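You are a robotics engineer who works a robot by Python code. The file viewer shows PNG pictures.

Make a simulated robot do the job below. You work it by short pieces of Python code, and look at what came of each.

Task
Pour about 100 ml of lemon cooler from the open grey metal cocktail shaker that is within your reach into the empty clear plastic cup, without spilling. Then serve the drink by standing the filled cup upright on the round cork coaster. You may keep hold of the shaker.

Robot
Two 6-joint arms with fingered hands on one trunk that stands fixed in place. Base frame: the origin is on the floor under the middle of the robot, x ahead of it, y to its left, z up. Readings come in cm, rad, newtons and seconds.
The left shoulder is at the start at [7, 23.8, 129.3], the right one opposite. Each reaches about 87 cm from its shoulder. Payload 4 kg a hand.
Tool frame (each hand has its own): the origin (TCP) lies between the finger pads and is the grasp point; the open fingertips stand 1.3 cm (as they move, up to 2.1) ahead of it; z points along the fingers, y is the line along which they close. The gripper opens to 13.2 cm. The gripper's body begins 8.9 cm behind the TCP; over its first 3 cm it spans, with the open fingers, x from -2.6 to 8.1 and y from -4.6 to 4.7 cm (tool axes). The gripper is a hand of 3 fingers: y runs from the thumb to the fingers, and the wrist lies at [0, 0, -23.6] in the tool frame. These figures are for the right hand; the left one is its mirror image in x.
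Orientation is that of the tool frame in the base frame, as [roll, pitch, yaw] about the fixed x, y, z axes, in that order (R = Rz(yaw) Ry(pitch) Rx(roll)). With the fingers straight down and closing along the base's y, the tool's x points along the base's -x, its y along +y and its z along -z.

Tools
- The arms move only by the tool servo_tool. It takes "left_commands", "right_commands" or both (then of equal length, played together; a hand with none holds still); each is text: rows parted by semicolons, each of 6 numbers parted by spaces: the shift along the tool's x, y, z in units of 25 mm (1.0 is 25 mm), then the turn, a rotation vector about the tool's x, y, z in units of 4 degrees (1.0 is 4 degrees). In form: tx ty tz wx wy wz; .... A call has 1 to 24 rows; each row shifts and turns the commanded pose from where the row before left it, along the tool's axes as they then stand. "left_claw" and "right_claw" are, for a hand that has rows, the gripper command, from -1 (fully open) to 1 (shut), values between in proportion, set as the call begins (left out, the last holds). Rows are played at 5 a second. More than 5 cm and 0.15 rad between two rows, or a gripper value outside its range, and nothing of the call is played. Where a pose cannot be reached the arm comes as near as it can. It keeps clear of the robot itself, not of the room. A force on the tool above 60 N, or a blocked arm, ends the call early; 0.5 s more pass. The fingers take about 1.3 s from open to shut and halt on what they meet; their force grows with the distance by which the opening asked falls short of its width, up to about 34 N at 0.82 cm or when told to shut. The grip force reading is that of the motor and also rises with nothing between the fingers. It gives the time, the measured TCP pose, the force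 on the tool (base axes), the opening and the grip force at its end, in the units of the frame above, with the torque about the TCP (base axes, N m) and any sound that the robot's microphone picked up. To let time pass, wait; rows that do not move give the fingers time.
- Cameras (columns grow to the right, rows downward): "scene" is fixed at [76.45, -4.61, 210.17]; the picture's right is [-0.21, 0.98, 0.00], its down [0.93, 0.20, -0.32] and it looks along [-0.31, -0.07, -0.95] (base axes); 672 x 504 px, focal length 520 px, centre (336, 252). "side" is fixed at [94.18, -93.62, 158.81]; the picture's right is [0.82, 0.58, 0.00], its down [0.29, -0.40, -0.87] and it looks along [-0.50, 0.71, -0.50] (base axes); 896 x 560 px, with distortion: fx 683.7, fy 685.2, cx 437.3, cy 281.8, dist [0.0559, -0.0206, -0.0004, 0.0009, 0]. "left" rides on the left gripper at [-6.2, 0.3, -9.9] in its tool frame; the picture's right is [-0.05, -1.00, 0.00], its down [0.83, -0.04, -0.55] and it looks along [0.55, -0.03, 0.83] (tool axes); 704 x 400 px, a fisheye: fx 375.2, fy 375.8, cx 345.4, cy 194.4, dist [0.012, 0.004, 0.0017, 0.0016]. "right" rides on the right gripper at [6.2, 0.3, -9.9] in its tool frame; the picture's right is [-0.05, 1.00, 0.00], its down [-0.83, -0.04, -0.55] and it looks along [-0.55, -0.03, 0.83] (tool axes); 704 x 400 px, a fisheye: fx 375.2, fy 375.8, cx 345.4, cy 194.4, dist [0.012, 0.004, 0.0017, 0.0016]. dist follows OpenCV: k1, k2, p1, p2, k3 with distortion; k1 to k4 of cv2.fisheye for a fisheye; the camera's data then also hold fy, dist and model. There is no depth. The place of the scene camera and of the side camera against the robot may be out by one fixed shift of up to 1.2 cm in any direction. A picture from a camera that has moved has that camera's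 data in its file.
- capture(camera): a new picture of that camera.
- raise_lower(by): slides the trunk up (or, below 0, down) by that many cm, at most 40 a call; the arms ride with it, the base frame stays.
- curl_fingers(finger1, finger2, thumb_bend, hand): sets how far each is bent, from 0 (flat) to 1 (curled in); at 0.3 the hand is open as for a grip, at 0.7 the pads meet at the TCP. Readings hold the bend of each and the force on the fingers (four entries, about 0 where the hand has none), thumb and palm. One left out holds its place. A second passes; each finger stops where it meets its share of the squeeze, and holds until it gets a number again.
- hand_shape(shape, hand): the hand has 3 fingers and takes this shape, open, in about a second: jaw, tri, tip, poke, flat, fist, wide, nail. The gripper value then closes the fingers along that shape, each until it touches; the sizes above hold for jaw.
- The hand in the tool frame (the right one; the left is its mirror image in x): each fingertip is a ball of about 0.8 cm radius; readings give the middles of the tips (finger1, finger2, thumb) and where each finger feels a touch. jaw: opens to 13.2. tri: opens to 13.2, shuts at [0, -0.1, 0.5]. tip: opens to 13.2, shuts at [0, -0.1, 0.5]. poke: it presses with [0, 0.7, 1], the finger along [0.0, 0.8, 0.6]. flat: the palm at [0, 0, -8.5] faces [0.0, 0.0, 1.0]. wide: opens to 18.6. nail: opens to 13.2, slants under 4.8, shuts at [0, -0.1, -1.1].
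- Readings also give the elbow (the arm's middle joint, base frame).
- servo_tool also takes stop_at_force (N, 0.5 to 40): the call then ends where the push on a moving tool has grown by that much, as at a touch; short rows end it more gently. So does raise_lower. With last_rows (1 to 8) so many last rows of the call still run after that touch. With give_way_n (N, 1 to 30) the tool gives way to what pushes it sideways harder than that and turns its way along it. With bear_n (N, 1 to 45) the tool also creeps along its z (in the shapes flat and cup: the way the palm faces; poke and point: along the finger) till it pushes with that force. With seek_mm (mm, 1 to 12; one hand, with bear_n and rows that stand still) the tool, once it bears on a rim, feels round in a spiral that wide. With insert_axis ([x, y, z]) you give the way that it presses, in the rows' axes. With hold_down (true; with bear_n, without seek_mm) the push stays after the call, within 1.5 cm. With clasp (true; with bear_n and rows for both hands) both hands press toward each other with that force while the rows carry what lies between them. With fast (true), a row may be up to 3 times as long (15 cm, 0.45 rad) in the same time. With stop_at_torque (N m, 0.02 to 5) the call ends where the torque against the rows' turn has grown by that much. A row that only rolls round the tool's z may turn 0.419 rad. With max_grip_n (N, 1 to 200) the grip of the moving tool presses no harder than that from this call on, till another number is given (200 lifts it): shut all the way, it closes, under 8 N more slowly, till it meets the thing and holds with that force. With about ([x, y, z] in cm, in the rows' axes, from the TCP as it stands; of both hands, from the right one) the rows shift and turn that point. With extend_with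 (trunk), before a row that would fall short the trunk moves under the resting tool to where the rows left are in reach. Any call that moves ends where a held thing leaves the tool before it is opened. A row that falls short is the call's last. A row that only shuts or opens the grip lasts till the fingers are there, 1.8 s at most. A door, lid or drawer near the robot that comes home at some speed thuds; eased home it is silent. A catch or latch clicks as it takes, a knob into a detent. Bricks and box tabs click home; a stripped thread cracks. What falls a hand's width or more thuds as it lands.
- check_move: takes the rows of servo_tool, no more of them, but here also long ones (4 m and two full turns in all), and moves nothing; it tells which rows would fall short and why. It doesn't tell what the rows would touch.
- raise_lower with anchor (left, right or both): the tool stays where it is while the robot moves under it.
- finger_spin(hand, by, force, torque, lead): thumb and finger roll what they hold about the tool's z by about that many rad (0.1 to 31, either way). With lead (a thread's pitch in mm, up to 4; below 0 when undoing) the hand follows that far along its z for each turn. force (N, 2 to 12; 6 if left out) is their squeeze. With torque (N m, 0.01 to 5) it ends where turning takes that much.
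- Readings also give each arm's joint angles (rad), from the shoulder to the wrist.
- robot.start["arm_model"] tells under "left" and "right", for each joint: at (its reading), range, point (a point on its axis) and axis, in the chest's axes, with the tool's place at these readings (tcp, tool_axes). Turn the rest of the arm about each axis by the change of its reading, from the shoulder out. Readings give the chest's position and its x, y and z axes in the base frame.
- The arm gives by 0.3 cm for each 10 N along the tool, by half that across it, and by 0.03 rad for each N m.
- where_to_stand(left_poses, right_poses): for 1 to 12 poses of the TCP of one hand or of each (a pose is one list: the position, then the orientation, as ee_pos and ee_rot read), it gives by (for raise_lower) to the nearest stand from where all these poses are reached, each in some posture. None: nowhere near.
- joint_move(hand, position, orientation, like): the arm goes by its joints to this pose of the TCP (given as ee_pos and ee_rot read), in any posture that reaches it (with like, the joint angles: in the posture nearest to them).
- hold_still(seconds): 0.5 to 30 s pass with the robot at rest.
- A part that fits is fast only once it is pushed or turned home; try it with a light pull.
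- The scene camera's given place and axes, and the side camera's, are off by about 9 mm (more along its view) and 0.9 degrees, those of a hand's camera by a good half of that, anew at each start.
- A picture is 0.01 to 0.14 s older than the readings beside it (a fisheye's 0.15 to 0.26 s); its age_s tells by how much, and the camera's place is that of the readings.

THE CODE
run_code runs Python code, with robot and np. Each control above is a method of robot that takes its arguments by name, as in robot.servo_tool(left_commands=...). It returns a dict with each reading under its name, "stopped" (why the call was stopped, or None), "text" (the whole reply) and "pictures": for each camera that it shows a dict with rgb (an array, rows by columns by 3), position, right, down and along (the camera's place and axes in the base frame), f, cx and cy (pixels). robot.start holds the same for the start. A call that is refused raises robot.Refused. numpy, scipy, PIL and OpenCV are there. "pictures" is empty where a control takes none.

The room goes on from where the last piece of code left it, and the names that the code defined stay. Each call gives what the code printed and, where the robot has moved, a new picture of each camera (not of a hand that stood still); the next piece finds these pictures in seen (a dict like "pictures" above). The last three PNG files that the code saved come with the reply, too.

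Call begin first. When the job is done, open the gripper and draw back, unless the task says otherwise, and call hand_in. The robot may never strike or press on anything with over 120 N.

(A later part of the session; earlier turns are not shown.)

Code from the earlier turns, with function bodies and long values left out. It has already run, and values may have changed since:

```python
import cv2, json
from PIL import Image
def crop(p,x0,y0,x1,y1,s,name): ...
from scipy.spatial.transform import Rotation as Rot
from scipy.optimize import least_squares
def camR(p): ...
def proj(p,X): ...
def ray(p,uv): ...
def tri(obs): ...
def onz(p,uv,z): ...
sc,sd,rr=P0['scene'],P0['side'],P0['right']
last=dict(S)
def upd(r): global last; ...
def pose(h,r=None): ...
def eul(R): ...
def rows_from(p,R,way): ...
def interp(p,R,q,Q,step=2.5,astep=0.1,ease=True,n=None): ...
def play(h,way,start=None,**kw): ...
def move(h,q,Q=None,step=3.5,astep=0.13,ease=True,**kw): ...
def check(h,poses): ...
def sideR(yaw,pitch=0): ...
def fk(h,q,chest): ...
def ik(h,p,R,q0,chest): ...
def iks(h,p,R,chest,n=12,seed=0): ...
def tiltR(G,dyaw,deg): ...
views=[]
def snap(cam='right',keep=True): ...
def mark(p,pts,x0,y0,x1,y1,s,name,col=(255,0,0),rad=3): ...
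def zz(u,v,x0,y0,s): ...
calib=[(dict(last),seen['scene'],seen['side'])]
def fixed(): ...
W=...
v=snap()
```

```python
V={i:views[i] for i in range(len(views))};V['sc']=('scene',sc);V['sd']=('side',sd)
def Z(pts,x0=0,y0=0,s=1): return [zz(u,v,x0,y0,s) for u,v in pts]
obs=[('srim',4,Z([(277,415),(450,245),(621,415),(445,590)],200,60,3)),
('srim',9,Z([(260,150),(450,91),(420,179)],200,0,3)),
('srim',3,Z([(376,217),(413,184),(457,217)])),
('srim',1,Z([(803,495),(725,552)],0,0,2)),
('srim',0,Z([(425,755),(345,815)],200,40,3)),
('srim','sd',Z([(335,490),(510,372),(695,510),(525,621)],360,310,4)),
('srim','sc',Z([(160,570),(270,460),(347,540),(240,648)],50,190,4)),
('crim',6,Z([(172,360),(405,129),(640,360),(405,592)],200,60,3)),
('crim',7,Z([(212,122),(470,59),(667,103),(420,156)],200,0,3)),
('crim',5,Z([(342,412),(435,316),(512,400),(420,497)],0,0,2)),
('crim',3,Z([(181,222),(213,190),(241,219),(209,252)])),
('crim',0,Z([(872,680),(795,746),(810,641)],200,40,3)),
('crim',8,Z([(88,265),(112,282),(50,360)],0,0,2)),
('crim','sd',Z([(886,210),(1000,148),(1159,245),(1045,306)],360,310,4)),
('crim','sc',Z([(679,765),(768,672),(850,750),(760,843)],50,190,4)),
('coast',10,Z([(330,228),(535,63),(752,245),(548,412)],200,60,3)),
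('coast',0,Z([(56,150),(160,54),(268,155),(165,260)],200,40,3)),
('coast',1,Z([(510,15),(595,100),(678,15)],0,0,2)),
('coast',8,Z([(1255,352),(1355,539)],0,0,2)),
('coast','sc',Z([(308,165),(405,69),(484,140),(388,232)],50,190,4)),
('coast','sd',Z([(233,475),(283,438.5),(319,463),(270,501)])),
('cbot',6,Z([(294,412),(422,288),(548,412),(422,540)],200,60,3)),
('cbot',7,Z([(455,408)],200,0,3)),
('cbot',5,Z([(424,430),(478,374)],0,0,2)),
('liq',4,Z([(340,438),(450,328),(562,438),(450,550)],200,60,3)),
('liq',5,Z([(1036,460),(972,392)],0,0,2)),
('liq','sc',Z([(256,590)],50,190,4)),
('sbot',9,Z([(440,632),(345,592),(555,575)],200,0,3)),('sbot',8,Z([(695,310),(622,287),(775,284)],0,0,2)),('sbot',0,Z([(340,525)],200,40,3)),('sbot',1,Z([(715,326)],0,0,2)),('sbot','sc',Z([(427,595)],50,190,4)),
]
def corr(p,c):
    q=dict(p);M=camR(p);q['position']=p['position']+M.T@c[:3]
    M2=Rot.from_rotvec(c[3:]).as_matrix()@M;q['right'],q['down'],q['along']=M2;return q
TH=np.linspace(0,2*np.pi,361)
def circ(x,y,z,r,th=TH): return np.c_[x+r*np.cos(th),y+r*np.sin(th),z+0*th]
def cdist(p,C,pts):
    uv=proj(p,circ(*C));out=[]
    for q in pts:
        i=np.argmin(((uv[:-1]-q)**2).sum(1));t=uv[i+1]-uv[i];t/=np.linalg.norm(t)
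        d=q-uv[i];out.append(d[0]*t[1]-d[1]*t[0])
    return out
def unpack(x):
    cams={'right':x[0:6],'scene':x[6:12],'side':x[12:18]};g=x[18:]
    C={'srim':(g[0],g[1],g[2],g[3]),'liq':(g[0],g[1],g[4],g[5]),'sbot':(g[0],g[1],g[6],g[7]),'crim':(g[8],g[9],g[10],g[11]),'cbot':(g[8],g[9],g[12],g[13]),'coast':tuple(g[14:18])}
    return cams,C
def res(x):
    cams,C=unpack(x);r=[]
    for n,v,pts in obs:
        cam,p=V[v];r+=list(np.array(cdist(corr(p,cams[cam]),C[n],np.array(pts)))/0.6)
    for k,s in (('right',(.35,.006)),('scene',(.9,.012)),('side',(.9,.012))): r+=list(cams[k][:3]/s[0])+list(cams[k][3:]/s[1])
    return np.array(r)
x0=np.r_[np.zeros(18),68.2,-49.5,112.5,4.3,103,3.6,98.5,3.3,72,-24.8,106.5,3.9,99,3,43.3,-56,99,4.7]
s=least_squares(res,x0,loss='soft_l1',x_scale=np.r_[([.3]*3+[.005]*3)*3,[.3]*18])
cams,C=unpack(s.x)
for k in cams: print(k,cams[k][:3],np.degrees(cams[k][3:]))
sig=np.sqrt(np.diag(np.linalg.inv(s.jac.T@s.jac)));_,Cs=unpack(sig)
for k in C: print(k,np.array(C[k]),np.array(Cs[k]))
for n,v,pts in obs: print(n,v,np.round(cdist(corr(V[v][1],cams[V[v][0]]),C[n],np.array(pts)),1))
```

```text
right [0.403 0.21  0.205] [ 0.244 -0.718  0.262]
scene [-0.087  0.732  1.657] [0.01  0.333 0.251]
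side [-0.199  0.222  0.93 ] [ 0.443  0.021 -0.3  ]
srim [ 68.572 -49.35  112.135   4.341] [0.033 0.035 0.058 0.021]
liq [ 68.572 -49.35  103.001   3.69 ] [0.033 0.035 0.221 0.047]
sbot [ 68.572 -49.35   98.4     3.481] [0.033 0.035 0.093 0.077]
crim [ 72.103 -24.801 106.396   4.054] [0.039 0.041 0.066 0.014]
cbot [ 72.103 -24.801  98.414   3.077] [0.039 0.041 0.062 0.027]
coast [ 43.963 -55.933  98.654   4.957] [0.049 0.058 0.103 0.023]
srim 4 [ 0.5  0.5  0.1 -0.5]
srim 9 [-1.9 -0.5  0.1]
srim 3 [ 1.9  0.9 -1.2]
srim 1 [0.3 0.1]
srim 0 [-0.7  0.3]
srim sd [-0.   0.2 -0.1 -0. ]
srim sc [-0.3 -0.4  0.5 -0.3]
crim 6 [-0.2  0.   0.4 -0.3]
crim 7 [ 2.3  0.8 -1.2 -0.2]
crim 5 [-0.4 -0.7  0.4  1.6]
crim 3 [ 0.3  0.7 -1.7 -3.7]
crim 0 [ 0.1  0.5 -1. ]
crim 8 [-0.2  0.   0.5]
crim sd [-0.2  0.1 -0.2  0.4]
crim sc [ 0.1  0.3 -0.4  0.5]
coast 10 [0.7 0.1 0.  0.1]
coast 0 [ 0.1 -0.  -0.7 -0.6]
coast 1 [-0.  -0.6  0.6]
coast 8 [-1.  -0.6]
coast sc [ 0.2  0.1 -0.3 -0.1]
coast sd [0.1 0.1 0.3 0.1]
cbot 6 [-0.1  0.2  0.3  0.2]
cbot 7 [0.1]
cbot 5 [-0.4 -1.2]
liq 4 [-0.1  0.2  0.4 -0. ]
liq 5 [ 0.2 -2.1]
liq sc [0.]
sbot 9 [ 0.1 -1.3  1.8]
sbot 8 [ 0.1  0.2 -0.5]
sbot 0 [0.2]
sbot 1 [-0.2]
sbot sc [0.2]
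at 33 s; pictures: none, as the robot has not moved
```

```python
def cv_(v): return corr(V[v][1],cams[V[v][0]])
SC=np.array(C['srim'][:2])
def rel(X): d=X[:2]-SC;return 'r %.2f ang %.1f z %.2f'%(np.hypot(*d),np.degrees(np.arctan2(d[1],d[0])),X[2])
X,e=tri([(cv_(4),zz(347,276,200,60,3)),(cv_('sd'),zz(697,535,360,310,4)),(cv_('sc'),zz(263,648,50,190,4))]);print('catch',rel(X),e)
X,e=tri([(cv_(4),zz(562,562,200,60,3)),(cv_('sd'),zz(318,448,360,310,4)),(cv_('sc'),zz(245,457,50,190,4))]);print('hinge',rel(X),e)
X,e=tri([(cv_(4),zz(843,785,200,60,3)),(cv_('sd'),zz(95,118,360,310,4)),(cv_('sc'),zz(114,299,50,190,4))]);print('tab1',rel(X),e)
X,e=tri([(cv_(4),zz(640,655,200,60,3)),(cv_('sd'),zz(246,290,360,310,4)),(cv_('sc'),zz(197,393,50,190,4))]);print('lid mid',rel(X),e)
def held(theta,rb=3.40,rt=4.27,H=13.6):
    z=(np.arange(400)+.5)/400*H;r=rb+(rt-rb)*z/H;t=np.radians(theta)
    x0=np.clip((rt-(H-z)/np.tan(t))/r,-1,1)
    return (r*r*(np.arccos(x0)-x0*np.sqrt(1-x0*x0))).sum()*H/400
print([(t,round(held(t))) for t in range(56,90,2)])
print('counter',onz(sd,(375,297),0),onz(sd,(830,255),0))
def sim(h,poses,chest=None,q=None,start=None,show=True):
    chest=np.array(last['chest position']) if chest is None else chest
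    q=np.array(last[h+'_joint angles']) if q is None else q
    p,R=start or pose(h)
    for a,B in poses:
        emax=0;dq=0
        for b,Bb in interp(p,R,np.array(a,float),B,1.5,.05,False):
            q2,e=ik(h,b,Bb,q,chest);emax=max(e,emax);dq=max(dq,np.abs(q2-q).max());q=q2
        p,R=np.array(a,float),B
        if show: print(np.round(a,1),q.round(2),'err %.2f dq %.2f'%(emax,dq),fk(h,q,chest)[2][[3,5]].round(0).tolist())
    return q
W=[(np.array([54,-32,110.]),sideR(-20,-5)),(np.array([57,-24,113.]),sideR(0,-20)),(np.array([58,-24,113.]),sideR(0,20)),(np.array([56,-40,107.]),sideR(5,15)),(np.array([57,-52,105.5]),sideR(20,8)),(np.array([60.3,-53,105.3]),sideR(24,5)),(np.array([69.1,-49.1,105.3]),sideR(24,5))]
sim('right',W);check('right',W)
```

```text
catch r 4.44 ang 22.8 z 111.60 [array([ 1. , -0.1]), array([-0.1, -0.6]), array([0.3, 0.2])]
hinge r 4.67 ang -155.4 z 112.60 [array([0., 1.]), array([1.7, 0.6]), array([-0.3, -0.6])]
tab1 r 9.68 ang -148.8 z 122.57 [array([1.2, 1.2]), array([1.2, 0.4]), array([ 0. , -0.2])]
lid mid r 6.58 ang -155.3 z 117.29 [array([-0.7, -1.8]), array([-0.2, -0.1]), array([ 0.1, -0.6])]
[(56, 315), (58, 293), (60, 269), (62, 244), (64, 217), (66, 191), (68, 165), (70, 140), (72, 116), (74, 93), (76, 72), (78, 53), (80, 35), (82, 20), (84, 8), (86, 0), (88, 0)]
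counter [-81.408 106.212   0.   ] [ 76.636 267.31    0.   ]
[ 54. -32. 110.] [-0.29  0.01  0.    1.77  1.13  0.39  0.45] err 0.00 dq 0.14 [[1.0, -24.0, 114.0], [32.0, -24.0, 108.0]]
[ 57. -24. 113.] [-0.18  0.01  0.    1.58  0.01  0.52  1.57] err 0.00 dq 0.15 [[4.0, -24.0, 113.0], [35.0, -24.0, 105.0]]
[ 58. -24. 113.] [-0.15  0.02  0.    2.07  0.01 -0.7   1.59] err 0.00 dq 0.79 [[5.0, -24.0, 113.0], [36.0, -24.0, 121.0]]
[ 56. -40. 107.] [-0.3   0.67  0.    1.75  0.43 -0.11  1.8 ] err 0.00 dq 0.12 [[2.0, -44.0, 120.0], [33.0, -42.0, 113.0]]
[ 57.  -52.  105.5] [ 0.    0.78  0.    1.    2.64 -0.78 -0.41] err 0.00 dq 1.00 [[10.0, -46.0, 123.0], [35.0, -60.0, 109.0]]
[ 60.3 -53.  105.3] [ 0.37  0.69  0.    0.52  2.44 -1.1  -0.47] err 0.00 dq 0.21 [[19.0, -44.0, 123.0], [39.0, -63.0, 107.0]]
[ 69.1 -49.1 105.3] [ 0.71  0.56  0.    0.19  2.24 -1.05 -0.55] err 1.25 dq 0.18 [[27.0, -41.0, 127.0], [47.0, -57.0, 108.0]]
right hand would fall short: row 5, 6, 7 (row 5: the arm can't take that pose from this posture; short by 10.7 cm and 0.262 rad; the last pose is in reach with the trunk moved by -15.0 cm; with extend_with the robot looks for a place from which the rows are in reach)
right fingertips at the last pose, as now bent (base frame): [[72.7, -55.4, 106.1], [72.5, -55.5, 103.7], [66.4, -41.8, 105.0]]
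at 33 s; pictures: scene, side
```

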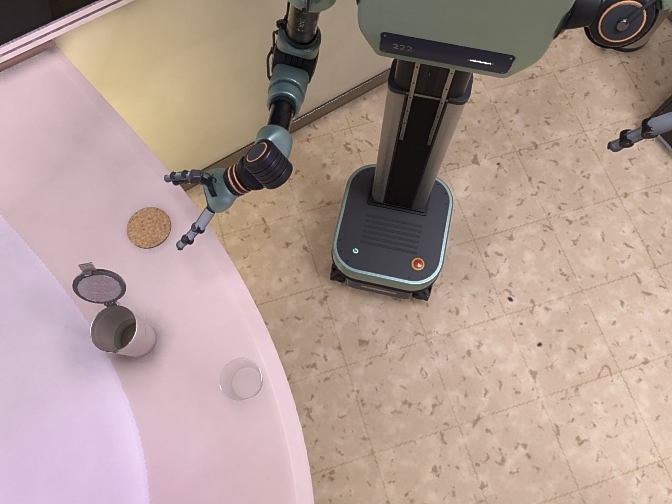

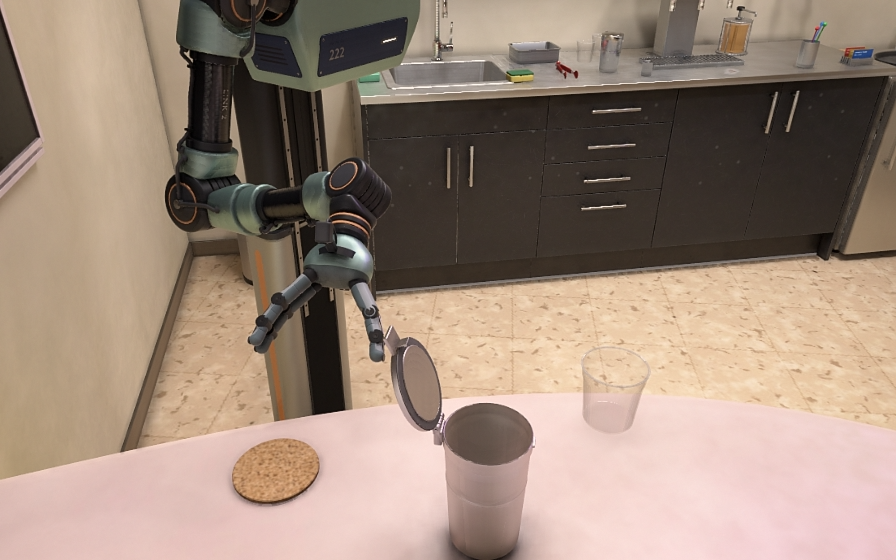

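```python
def safe(h,poses):
    p,R=pose(h)
    r=robot.check_move(**{h+'_commands':'; '.join(rows_from(p,R,[(np.array(a,float),B) for a,B in poses]))})
    ok=r['text'].startswith('every row is in reach')
    if not ok: print(r['text'])
    return ok
def go(h,q,Q=None,**kw):
    Q=pose(h)[1] if Q is None else Q
    assert safe(h,[(q,Q)]),'not in reach'
    r=move(h,np.array(q,float),Q,**kw);assert not r['stopped'];return r
go('right',*W[0]);go('right',[57,-23.8,113.],sideR(0,-20));go('right',[58,-23.8,114.],sideR(0,22),astep=.09)
r=upd(robot.raise_lower(by=-10,anchor='right'));print(r['right_ee_pos'],r['right_joint angles'],r['chest position'])
W2=[(np.array([57,-40,108.]),sideR(8,15)),(np.array([59,-48,106.]),sideR(20,10)),(np.array([60.3,-53,105.1]),sideR(24,4)),(np.array([69.1,-49.1,105.1]),sideR(24,4))]
sim('right',W2);check('right',W2)
```

```text
right at [ 54.12 -31.84 109.98] err [ 0.12  0.16 -0.02] ang 0.49 F [-0.6, 0.5, 0.3] J [-0.295, 0.002, 0.0, 1.785, 1.145, 0.384, 0.429] chest 145.13
right at [ 56.9  -23.7  113.03] err [-0.1   0.1   0.03] ang 0.43 F [0.1, 0.7, 0.0] J [-0.185, -0.003, 0.0, 1.587, 0.01, 0.524, 1.559] chest 145.13
right at [ 58.04 -23.88 113.86] err [ 0.04 -0.08 -0.14] ang 0.44 F [0.3, 0.0, 0.4] J [-0.129, 0.016, 0.0, 2.107, 0.016, -0.787, 1.578] chest 145.13
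[58.01, -23.91, 113.9] [0.03, 0.024, 0.0, 2.297, 0.017, -1.134, 1.588] [0.14, 0.11, 135.33]
[ 57. -40. 108.] [-0.36  1.08  0.    1.98 -0.07 -0.25  2.68] err 0.00 dq 0.16 [[5.0, -52.0, 120.0], [34.0, -43.0, 114.0]]
[ 59. -48. 106.] [-0.18  1.03  0.    1.48 -0.45  0.42  2.98] err 0.00 dq 0.12 [[7.0, -51.0, 119.0], [37.0, -56.0, 110.0]]
[ 60.3 -53.  105.1] [ 0.09  0.89  0.    1.06 -0.53  0.82  2.89] err 0.00 dq 0.12 [[12.0, -49.0, 116.0], [39.0, -63.0, 107.0]]
[ 69.1 -49.1 105.1] [ 0.45  0.68  0.    0.81 -0.92  0.87  2.99] err 0.00 dq 0.07 [[21.0, -44.0, 114.0], [48.0, -59.0, 107.0]]
every row is in reach
right fingertips at the last pose, as now bent (base frame): [[72.6, -55.7, 106.3], [72.4, -55.7, 103.9], [66.4, -42.1, 105.1]]
at 43 s; pictures: scene, right, left, side
```

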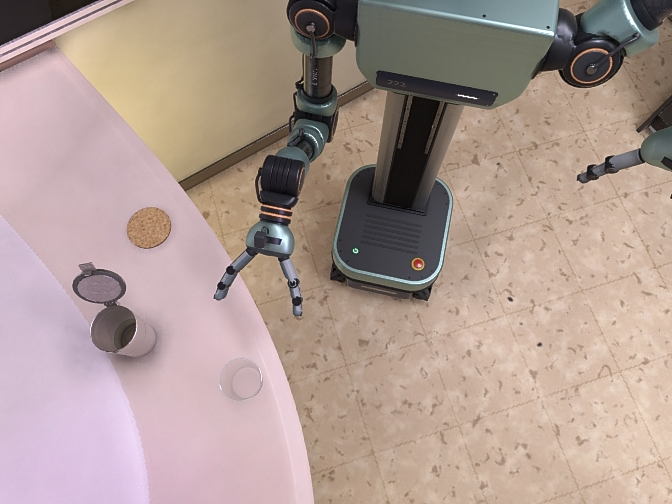

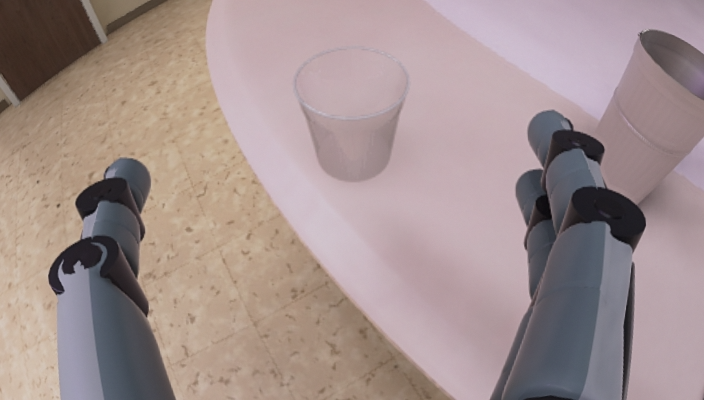

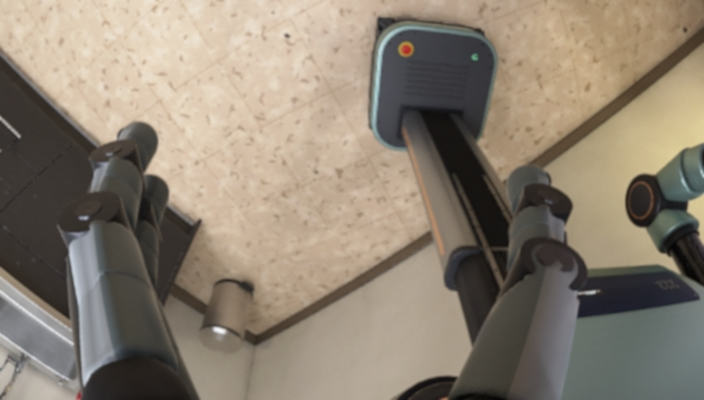

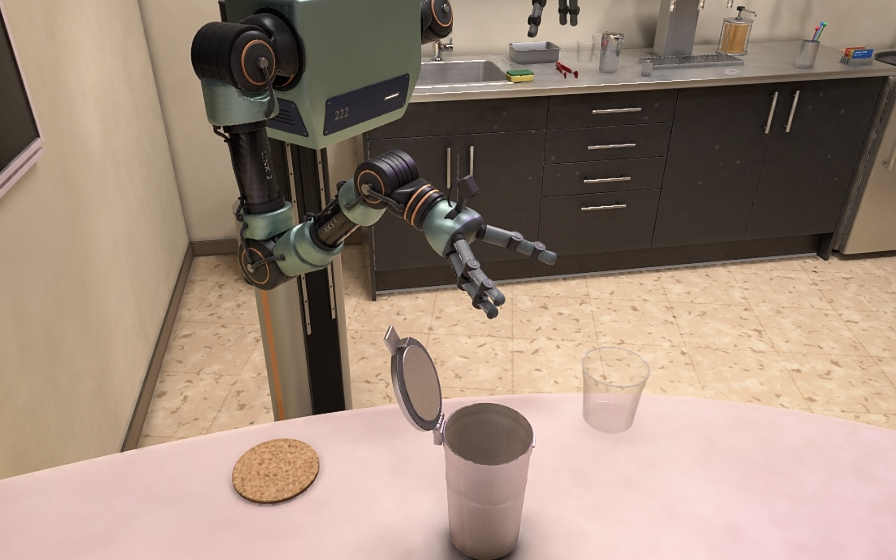

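```python
W2=[(np.array([60,-33,112.]),sideR(25,30)),(np.array([58.5,-44,107.5]),sideR(24,32)),(np.array([60,-51,105.5]),sideR(24,25)),(np.array([60.3,-53,105.1]),sideR(24,4)),(np.array([69.1,-49.1,105.1]),sideR(24,4))]
sim('right',W2);check('right',W2)
print()
W3=[(np.array([58,-33,112.]),sideR(25,30)),(np.array([54,-44,107.5]),sideR(15,35)),(np.array([54,-52,105.5]),sideR(10,28)),(np.array([57,-54,105.1]),sideR(15,10)),(np.array([60.3,-53,105.1]),sideR(24,4)),(np.array([69.1,-49.1,105.1]),sideR(24,4))]
sim('right',W3);check('right',W3)
```

```text
[ 60. -33. 112.] [ 0.08  0.9   0.    1.95  1.1  -0.84  1.41] err 0.00 dq 0.14 [[12.0, -49.0, 116.0], [41.0, -42.0, 124.0]]
[ 58.5 -44.  107.5] [-0.11  1.18  0.    1.7   1.65 -0.57  1.  ] err 0.00 dq 0.08 [[9.0, -53.0, 123.0], [40.0, -52.0, 120.0]]
[ 60.  -51.  105.5] [ 0.    1.06  0.    1.37  2.04 -0.67  0.44] err 0.00 dq 0.12 [[10.0, -52.0, 120.0], [40.0, -60.0, 115.0]]
[ 60.3 -53.  105.1] [ 0.09  0.89  0.    1.06  2.61 -0.82 -0.25] err 0.00 dq 0.10 [[12.0, -49.0, 116.0], [39.0, -63.0, 107.0]]
[ 69.1 -49.1 105.1] [ 0.45  0.68  0.    0.81  2.22 -0.87 -0.15] err 0.00 dq 0.07 [[21.0, -44.0, 114.0], [48.0, -59.0, 107.0]]
every row is in reach
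right fingertips at the last pose, as now bent (base frame): [[72.6, -55.7, 106.3], [72.4, -55.7, 103.9], [66.4, -42.1, 105.1]]

[ 58. -33. 112.] [-0.02  1.03  0.    2.02  1.13 -0.73  1.5 ] err 0.00 dq 0.15 [[10.0, -51.0, 119.0], [39.0, -42.0, 124.0]]
[ 54.  -44.  107.5] [-0.45  1.57  0.    1.89  1.07 -0.22  1.97] err 2.17 dq 0.26 [[10.0, -56.0, 134.0], [37.0, -48.0, 121.0]]
[ 54.  -52.  105.5] [-0.63  1.57  0.    1.65  0.99  0.18  2.06] err 2.55 dq 0.70 [[9.0, -56.0, 134.0], [35.0, -56.0, 115.0]]
[ 57.  -54.  105.1] [-0.27  1.12  0.    1.39 -0.08  0.45  2.7 ] err 1.56 dq 0.58 [[6.0, -52.0, 121.0], [35.0, -60.0, 109.0]]
[ 60.3 -53.  105.1] [ 0.09  0.89  0.    1.06 -0.53  0.82  2.89] err 0.00 dq 0.17 [[12.0, -49.0, 116.0], [39.0, -63.0, 107.0]]
[ 69.1 -49.1 105.1] [ 0.45  0.68  0.    0.81 -0.92  0.87  2.99] err 0.00 dq 0.07 [[21.0, -44.0, 114.0], [48.0, -59.0, 107.0]]
right hand would fall short: row 2, 3, 4, 5, 6 (row 2: the arm can't take that pose from this posture; short by 5.9 cm and 0.105 rad; another posture of the arm reaches the last pose; with extend_with the robot looks for a place from which the rows are in reach)
right fingertips at the last pose, as now bent (base frame): [[72.6, -55.7, 106.3], [72.4, -55.7, 103.9], [66.4, -42.1, 105.1]]
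at 43 s; pictures: scene, side
```

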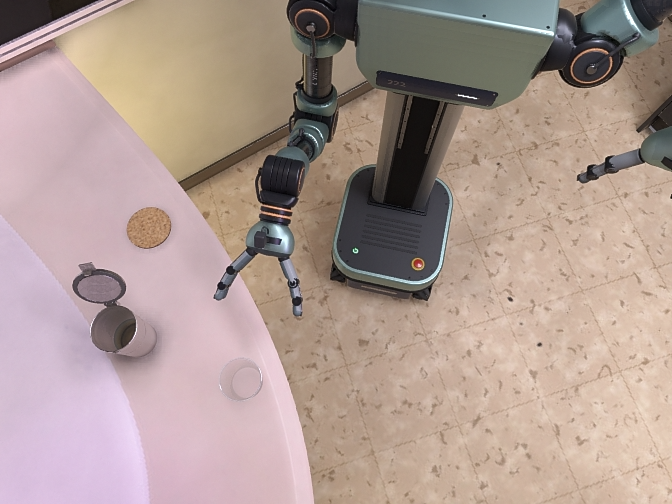

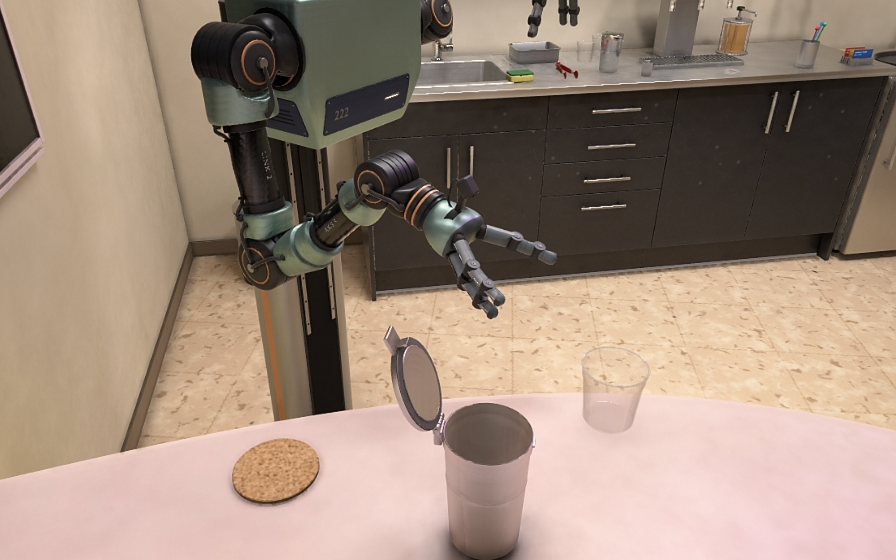

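```python
YAW=24.;AX=np.array([np.cos(np.radians(YAW)),np.sin(np.radians(YAW)),0]);DD=np.array([-AX[1],AX[0],0]);EZ=np.array([0,0,1.])
def sh(al,lat,z): return np.r_[SC,z]+al*AX+lat*DD
W2=[(np.array([58,-32,111.]),sideR(25,26)),(sh(-9.5,10,106),sideR(24,24)),(sh(-9.5,0,105.2),sideR(24,16)),(sh(-8,0,105.1),sideR(24,4)),(sh(.7,0,105.1),sideR(24,4))]
qg=sim('right',W2);check('right',W2)
CUP=np.array([72.1,-24.8,106.45])
G=sideR(24,4);pg=sh(.7,0,105.1)
lip0=np.r_[SC,112.15]+4.33*DD;lipT=G.T@(lip0-pg)
def pourpose(th,lip):
    R=tiltR(G,YAW+90,th);return lip-R@lipT,R
PP=[(pg+3*EZ,G),pourpose(0,CUP-7*DD+10*EZ),pourpose(30,CUP-4.5*DD+8.5*EZ),pourpose(50,CUP-2.5*DD+5*EZ),pourpose(63,CUP-1.3*DD+2.3*EZ),pourpose(70,CUP-1.3*DD+2.2*EZ),pourpose(80,CUP-1.3*DD+2.2*EZ)]
print();sim('right',PP,q=qg,start=(pg,G))
def leftR(yaw,pitch,roll=0):
    R=sideR(yaw,pitch)@np.diag([-1.,-1,1]);return R@Rot.from_euler('z',roll,degrees=True).as_matrix()
ch=np.array(last['chest position'])
for pp,RR in [([64,-8,99],leftR(-55,-10)),([68,-6,100],leftR(-60,-5)),([66,-8,102],leftR(-45,0,90)),([66,-8,102],leftR(-45,0,-90)),([62,-10,102],leftR(-30,0,90)),([62,-10,102],leftR(-30,0,-90))]:
    cp=np.array(pp)+RR@np.array([-6.2,.3,-9.9]);al=RR@np.array([.55,-.03,.83]);d=np.array([72.1,-24.8,102])-cp
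    print(pp,'cam',cp.round(1),'al',al.round(2),'to cup',(d/np.linalg.norm(d)).round(2),np.linalg.norm(d).round(1))
    for q in iks('left',pp,RR,ch,8): print('   ',q.round(2),fk('left',q,ch)[2][[3,5]].round(0).tolist())
```

```text
[ 58. -32. 111.] [-0.07  0.98  0.    2.02  1.09 -0.64  1.47] err 0.00 dq 0.15 [[9.0, -50.0, 117.0], [39.0, -41.0, 121.0]]
[ 55.8 -44.1 106. ] [-0.42  1.36  0.    1.73  2.64 -0.23  0.12] err 0.00 dq 0.29 [[7.0, -55.0, 128.0], [36.0, -53.0, 116.0]]
[ 59.9 -53.2 105.2] [ 0.03  1.01  0.    1.21  2.36 -0.71  0.07] err 0.00 dq 0.13 [[10.0, -51.0, 118.0], [39.0, -62.0, 112.0]]
[ 61.3 -52.6 105.1] [ 0.13  0.87  0.    1.04  2.56 -0.83 -0.22] err 0.00 dq 0.06 [[13.0, -48.0, 115.0], [40.0, -62.0, 107.0]]
[ 69.2 -49.1 105.1] [ 0.46  0.68  0.    0.81  2.22 -0.87 -0.15] err 0.00 dq 0.07 [[21.0, -44.0, 114.0], [48.0, -59.0, 107.0]]
every row is in reach
right fingertips at the last pose, as now bent (base frame): [[72.7, -55.6, 106.3], [72.5, -55.7, 103.9], [66.5, -42.1, 105.1]]

[ 69.2 -49.1 108.1] [ 0.42  0.72  0.    0.93  2.2  -0.82 -0.04] err 0.00 dq 0.07 [[20.0, -45.0, 115.0], [48.0, -59.0, 110.0]]
[ 77.3 -34.9 109.4] [ 0.56  0.42  0.    1.02  1.74 -0.64  0.18] err 0.00 dq 0.04 [[25.0, -37.0, 112.0], [56.0, -44.0, 111.0]]
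[ 77.5 -35.3 111. ] [ 0.55  0.43  0.    1.09  1.68 -0.6  -0.26] err 0.00 dq 0.04 [[25.0, -37.0, 112.0], [56.0, -44.0, 112.0]]
[ 77.1 -34.3 110.2] [ 0.51  0.41  0.    1.12  1.68 -0.55 -0.62] err 0.00 dq 0.05 [[24.0, -36.0, 111.0], [55.0, -43.0, 111.0]]
[ 76.6 -33.2 109.4] [ 0.48  0.38  0.    1.15  1.7  -0.52 -0.88] err 0.00 dq 0.05 [[23.0, -36.0, 110.0], [54.0, -41.0, 110.0]]
[ 76.6 -33.1 110.3] [ 0.47  0.39  0.    1.18  1.67 -0.51 -0.96] err 0.00 dq 0.03 [[23.0, -36.0, 110.0], [54.0, -41.0, 111.0]]
[ 76.4 -32.7 111.7] [ 0.46  0.39  0.    1.23  1.62 -0.5  -1.07] err 0.00 dq 0.03 [[23.0, -36.0, 110.0], [54.0, -41.0, 112.0]]
[64, -8, 99] cam [ 58.    1.  103.4] al [ 0.5  -0.77 -0.4 ] to cup [ 0.48 -0.88 -0.05] 29.5
    [ 0.41 -0.23  0.    0.8  -1.28  0.93  2.56] [[22.0, 17.0, 108.0], [51.0, 11.0, 95.0]]
    [ 0.41 -0.23  0.    0.8   1.86 -0.93 -0.58] [[22.0, 17.0, 108.0], [51.0, 11.0, 95.0]]
[68, -6, 100] cam [ 63.1   3.2 105.3] al [ 0.41 -0.77 -0.48] to cup [ 0.31 -0.95 -0.11] 29.6
    [ 0.62 -0.16  0.    0.59 -1.35  0.99  2.66] [[28.0, 19.0, 111.0], [56.0, 14.0, 98.0]]
    [ 0.62 -0.16  0.    0.59  1.79 -0.99 -0.48] [[28.0, 19.0, 111.0], [56.0, 14.0, 98.0]]
[66, -8, 102] cam [ 54.6  -5.4 102.3] al [ 0.98 -0.2  -0.03] to cup [ 0.67 -0.74 -0.01] 26.1
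    [ 0.28 -0.33  0.    1.19  1.34 -0.67 -1.69] [[18.0, 13.0, 107.0], [49.0, 9.0, 102.0]]
    [ 0.28 -0.33  0.    1.19 -1.8   0.67  1.45] [[18.0, 13.0, 107.0], [49.0, 9.0, 102.0]]
[66, -8, 102] cam [ 63.4   3.4 101.7] al [ 0.2  -0.98  0.03] to cup [ 0.3  -0.96  0.01] 29.5
    [ 0.28 -0.33  0.    1.19 -1.8   0.67 -1.69] [[18.0, 13.0, 107.0], [49.0, 9.0, 102.0]]
    [ 0.28 -0.33  0.    1.19  1.34 -0.67  1.45] [[18.0, 13.0, 107.0], [49.0, 9.0, 102.0]]
[62, -10, 102] cam [ 50.3 -10.4 102.3] al [ 0.99  0.06 -0.03] to cup [ 0.83 -0.55 -0.01] 26.1
[62, -10, 102] cam [ 56.5   0.3 101.7] al [ 0.44 -0.89  0.03] to cup [ 0.53 -0.85  0.01] 29.6
at 43 s; pictures: scene, side
```

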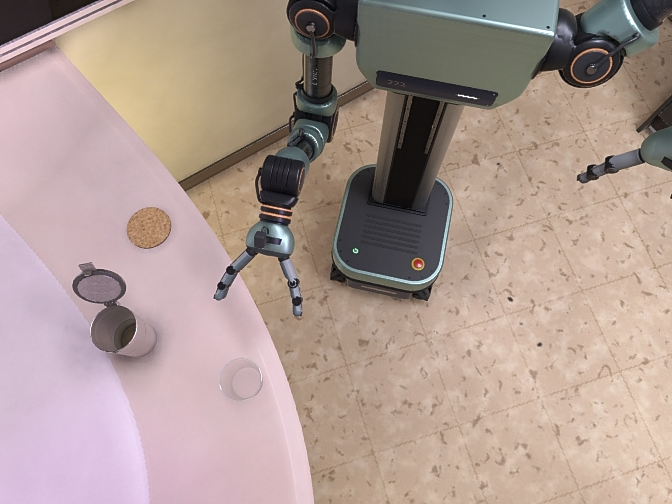

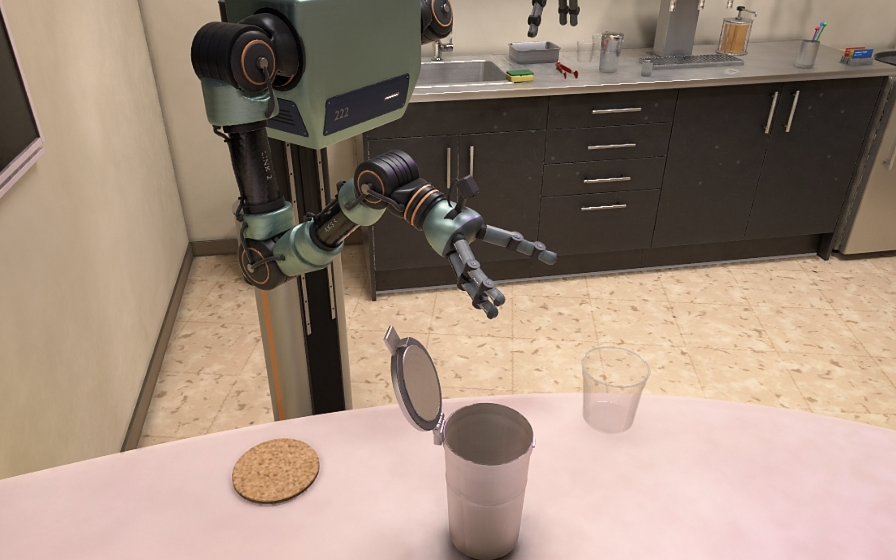

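```python
W2=[(np.array([58.5,-32,111.]),sideR(27,27)),(sh(-9.3,10,106),sideR(27,25)),(sh(-9.5,0,105.3),sideR(24,16)),(sh(-8,0,105.1),sideR(24,4))]
sim('right',W2)
for w in W2: go('right',*w,step=2.5,astep=.08)
vpre=snap()
for q in iks('left',[60,8,115],leftR(-45,0,-90),ch,8): print('   ',q.round(2),fk('left',q,ch)[2][[3,5]].round(0).tolist())
```

```text
[ 58.5 -32.  111. ] [-0.03  0.95  0.    1.99  1.16 -0.7   1.37] err 0.00 dq 0.14 [[10.0, -50.0, 117.0], [40.0, -42.0, 122.0]]
[ 56. -44. 106.] [-0.34  1.3   0.    1.69  2.39 -0.35  0.31] err 0.00 dq 0.19 [[7.0, -55.0, 126.0], [37.0, -54.0, 116.0]]
[ 59.9 -53.2 105.3] [ 0.02  1.01  0.    1.22  2.36 -0.71  0.07] err 0.00 dq 0.08 [[10.0, -51.0, 118.0], [39.0, -62.0, 112.0]]
[ 61.3 -52.6 105.1] [ 0.13  0.87  0.    1.04  2.56 -0.83 -0.22] err 0.00 dq 0.06 [[13.0, -48.0, 115.0], [40.0, -62.0, 107.0]]
right at [ 58.38 -32.22 110.87] err [-0.12 -0.22 -0.13] ang 0.22 F [-0.3, -0.2, -0.2] J [-0.031, 0.962, 0.0, 1.997, 1.152, -0.691, 1.395] chest 135.22
right at [ 56.15 -44.02 106.08] err [ 0.14 -0.02  0.08] ang 0.26 F [0.4, -0.9, 0.2] J [-0.346, 1.318, 0.0, 1.707, 2.384, -0.333, 0.339] chest 135.22
right at [ 59.88 -53.07 105.31] err [-0.01  0.14  0.01] ang 0.38 F [-0.2, 0.0, 0.9] J [0.012, 1.019, 0.0, 1.234, 2.375, -0.705, 0.07] chest 135.22
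right at [ 61.28 -52.41 105.21] err [0.02 0.19 0.11] ang 0.52 F [0.3, -0.2, 0.7] J [0.091, 0.887, 0.0, 1.1, 2.583, -0.782, -0.218] chest 135.22
    [ 0.11  0.03  0.    1.91 -1.96  0.87 -0.96] [[14.0, 25.0, 104.0], [43.0, 25.0, 115.0]]
    [ 0.11  0.03  0.    1.91  1.19 -0.87  2.18] [[14.0, 25.0, 104.0], [43.0, 25.0, 115.0]]
at 52 s; pictures: scene, right, side
```

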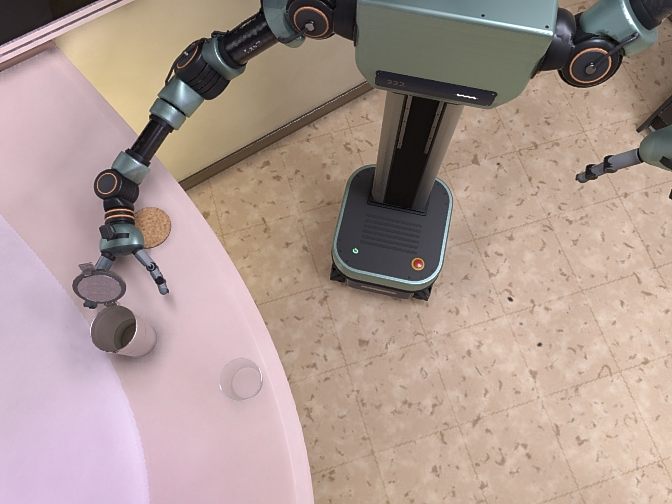

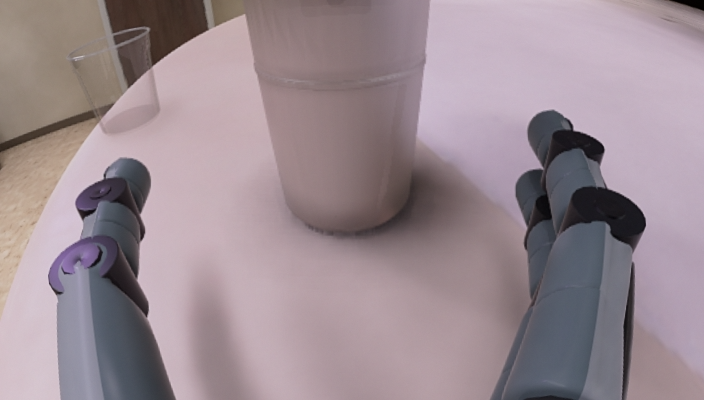

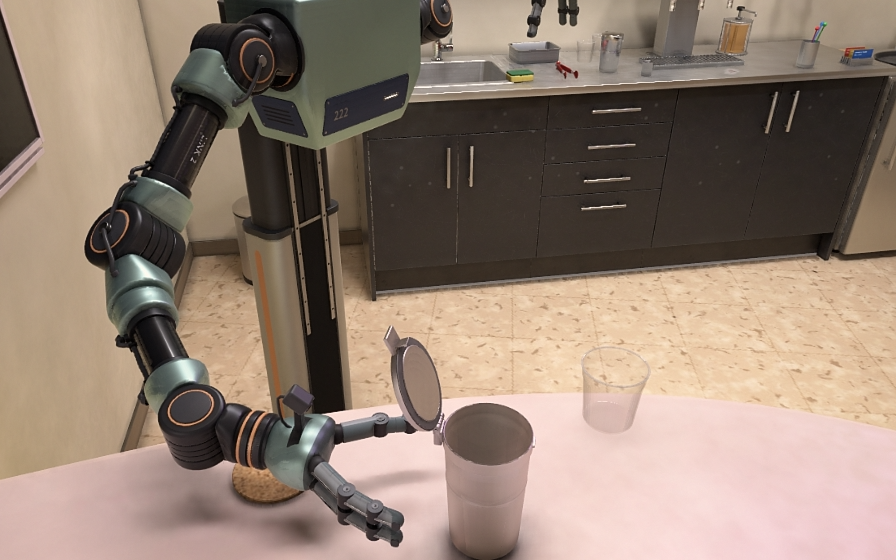

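```python
r=upd(robot.joint_move(hand='left',position=[60,12,117],orientation=list(eul(leftR(-45,0,-90))),like=[0.11,0.1,0,1.95,-1.96,0.87,-0.96]))
print(r['left_ee_pos'],r['left_joint angles'],r['right_ee_pos'],r['chest position'])
WL=[(np.array([66,0,104.]),leftR(-50,0,-90)),(np.array([68,-7,103.5]),leftR(-50,0,-90))]
sim('left',WL);check('left',WL)
```

```text
Traceback (most recent call last):
  File "code19", line 2, in <module>
    r=upd(robot.joint_move(hand='left',position=[60,12,117],orientation=list(eul(leftR(-45,0,-90))),like=[0.11,0.1,0,1.95,-1.96,0.87,-0.96]))
          ~~~~~~~~~~~~~~~~^^^^^^^^^^^^^^^^^^^^^^^^^^^^^^^^^^^^^^^^^^^^^^^^^^^^^^^^^^^^^^^^^^^^^^^^^^^^^^^^^^^^^^^^^^^^^^^^^^^^^^^^^^^^^^^^^^
Refused: it found no way there; nothing moved
at 52 s; pictures: scene, side
```

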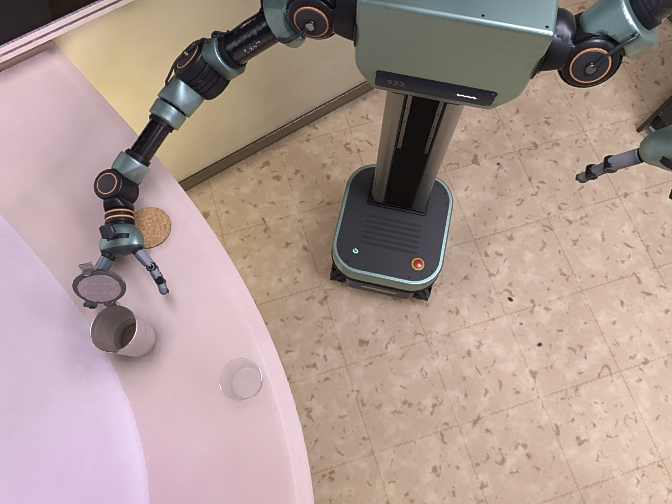

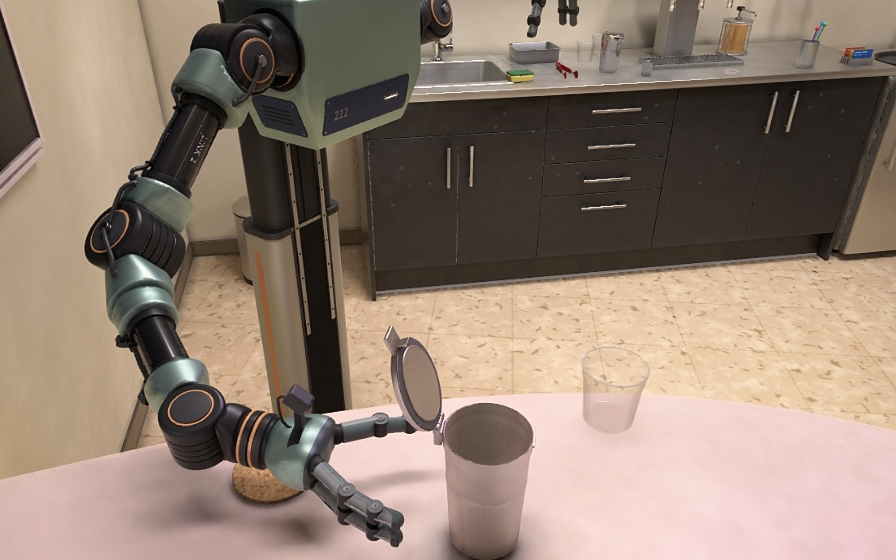

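```python
ch=np.array(last['chest position'])
qa=np.array(last['left_joint angles']);qb=np.array([0.2,0.15,0,1.9,-1.96,0.87,-0.96])
for a in np.linspace(0,1,7): print(round(a,2),fk('left',qa+(qb-qa)*a,ch)[0].round(0))
for a in (1/3,2/3,1):
    q=qa+(qb-qa)*a;p,R,_=fk('left',q,ch)
    r=upd(robot.joint_move(hand='left',position=list(p),orientation=list(eul(R)),like=list(q)))
    print(r['left_ee_pos'],r['left_joint angles'],r['right_ee_pos'],r['chest position'])
WL=[(np.array([66,0,104.]),leftR(-50,0,-90)),(np.array([68,-7,103.5]),leftR(-50,0,-90))]
sim('left',WL);check('left',WL)
```

```text
0.0 [ 31.  33. 135.]
0.17 [ 38.  33. 132.]
0.33 [ 44.  32. 128.]
0.5 [ 50.  29. 124.]
0.67 [ 55.  24. 121.]
0.83 [ 59.  18. 119.]
1.0 [ 62.  11. 117.]
[44.08, 31.99, 128.19] [0.293, 1.772, 0.0, 2.091, -1.005, 1.211, -1.154] [61.12, -52.32, 105.4] [0.23, 0.03, 135.33]
[55.25, 24.48, 121.15] [0.241, 0.967, 0.0, 2.004, -1.482, 1.03, -1.049] [61.1, -52.34, 105.41] [0.23, 0.01, 135.33]
Traceback (most recent call last):
  File "code20", line 7, in <module>
    r=upd(robot.joint_move(hand='left',position=list(p),orientation=list(eul(R)),like=list(q)))
          ~~~~~~~~~~~~~~~~^^^^^^^^^^^^^^^^^^^^^^^^^^^^^^^^^^^^^^^^^^^^^^^^^^^^^^^^^^^^^^^^^^^^
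Refused: it found no way there; nothing moved
at 57 s; pictures: scene, left, side
```

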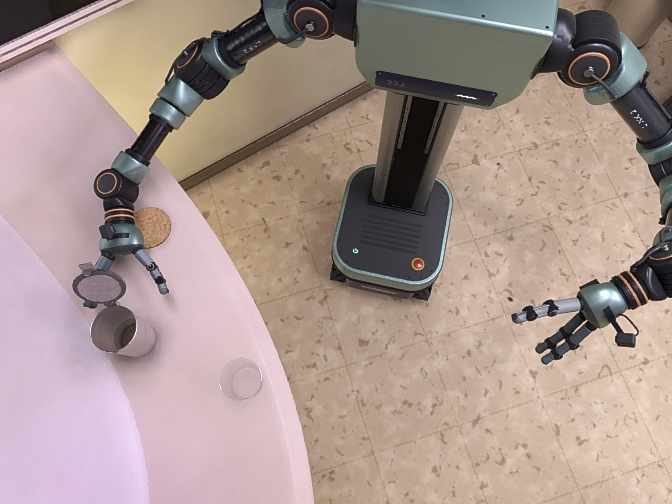

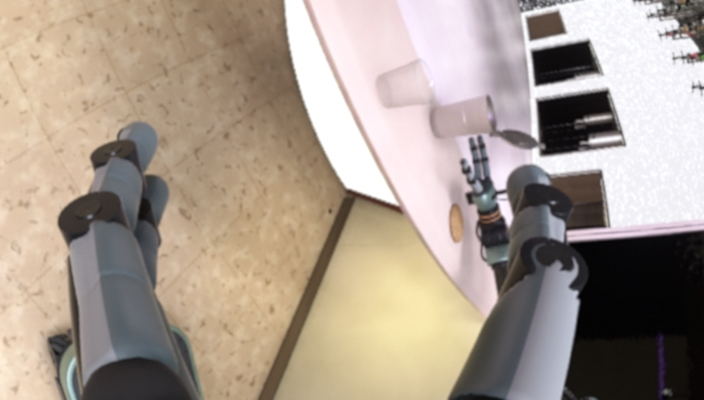

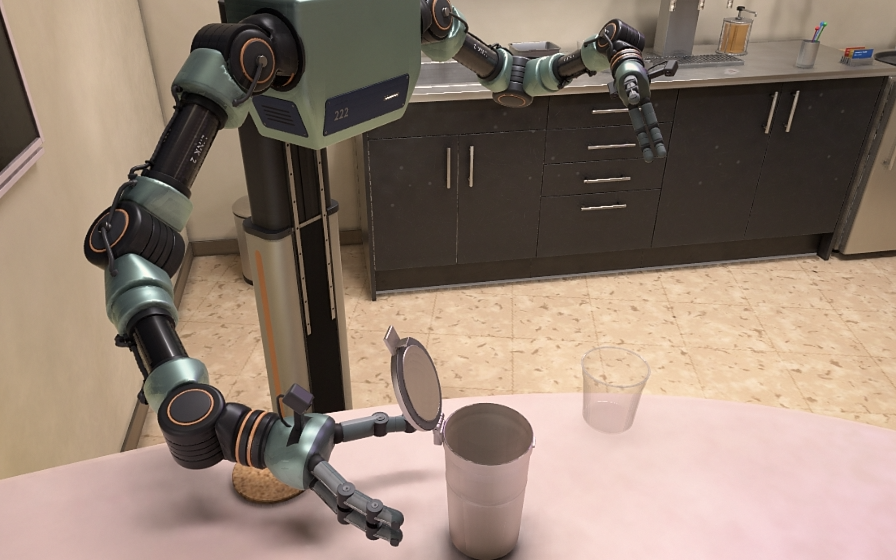

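```python
WL=[(np.array([64,12,110.]),leftR(-45,5,-90)),(np.array([67,0,104.]),leftR(-50,0,-90)),(np.array([68,-7,103.5]),leftR(-50,0,-90))]
sim('left',WL);check('left',WL)
```

```text
[ 64.  12. 110.] [ 0.2   0.15  0.    1.69 -1.83  0.86 -1.06] err 0.00 dq 0.10 [[16.0, 29.0, 105.0], [47.0, 29.0, 112.0]]
[ 67.   0. 104.] [ 0.33 -0.13  0.    1.26 -1.71  0.83 -1.54] err 0.00 dq 0.06 [[20.0, 20.0, 106.0], [52.0, 18.0, 104.0]]
[ 68.   -7.  103.5] [ 0.39 -0.26  0.    1.11 -1.76  0.76 -1.64] err 0.00 dq 0.04 [[22.0, 15.0, 108.0], [53.0, 11.0, 103.0]]
left hand would fall short: row 3 (row 3: the arm would meet the robot's body; short by 4.6 cm and 0.0 rad; the last pose is in reach with the trunk moved by 10.0 cm; with extend_with the robot looks for a place from which the rows are in reach)
left fingertips at the last pose, as now bent (base frame): [[69.2, -6.5, 95.9], [67.4, -8.0, 95.9], [68.2, -7.3, 110.8]]
at 57 s; pictures: scene, side
```

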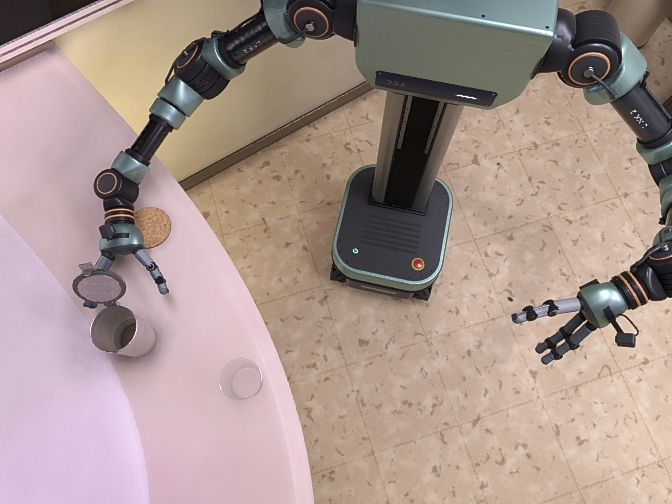

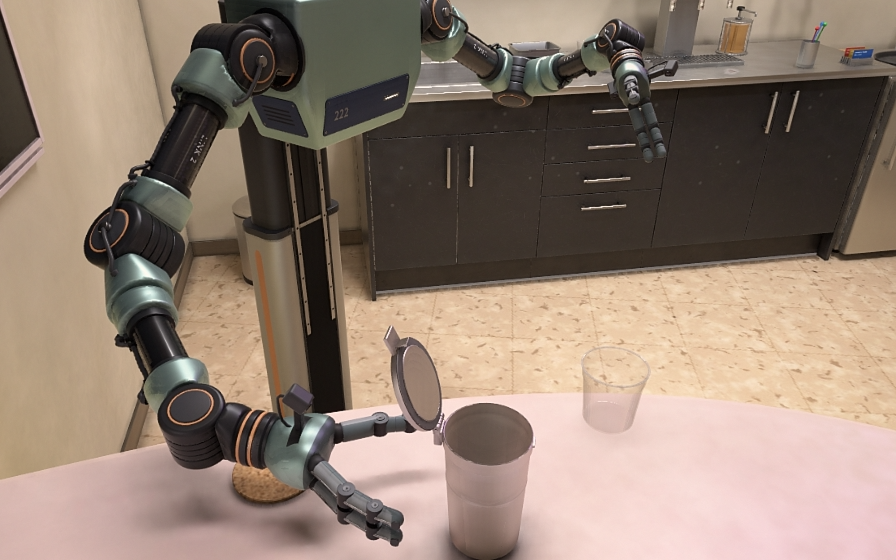

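```python
WL=[(np.array([64,12,110.]),leftR(-45,5,-90)),(np.array([66,0,104.]),leftR(-60,0,-90)),(np.array([66,-7,102.5]),leftR(-70,0,-90))]
sim('left',WL)
if safe('left',WL):
    for w in WL: go('left',*w)
    vl0=snap('left',False)
    im=np.rot90(vl0['rgb'],1);Image.fromarray(cv2.resize(np.ascontiguousarray(im[200:520,:]),None,fx=3,fy=3,interpolation=cv2.INTER_CUBIC)).save('a.png')
```

```text
[ 64.  12. 110.] [ 0.2   0.15  0.    1.69 -1.83  0.86 -1.06] err 0.00 dq 0.10 [[16.0, 29.0, 105.0], [47.0, 29.0, 112.0]]
[ 66.   0. 104.] [ 0.41 -0.07  0.    1.15 -1.63  1.02 -1.58] err 0.00 dq 0.07 [[23.0, 22.0, 107.0], [54.0, 20.0, 104.0]]
[ 66.   -7.  102.5] [ 0.61 -0.15  0.    0.78 -1.61  1.12 -1.77] err 0.00 dq 0.09 [[28.0, 19.0, 111.0], [58.0, 15.0, 102.0]]
left at [ 64.06  11.95 109.8 ] err [ 0.06 -0.05 -0.2 ] ang 0.43 F [0.4, -0.3, 0.0] J [0.204, 0.157, 0.0, 1.695, -1.836, 0.859, -1.052] chest 135.08
left at [ 65.78   0.01 104.19] err [-0.22  0.01  0.19] ang 0.18 F [1.2, -0.7, -0.5] J [0.403, -0.065, 0.0, 1.175, -1.634, 1.023, -1.567] chest 135.08
left at [ 66.25  -7.07 102.32] err [ 0.25 -0.07 -0.18] ang 0.29 F [-0.1, 0.4, -0.7] J [0.606, -0.148, 0.0, 0.782, -1.604, 1.126, -1.773] chest 135.08
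at 64 s; pictures: scene, left, side, a.png
```

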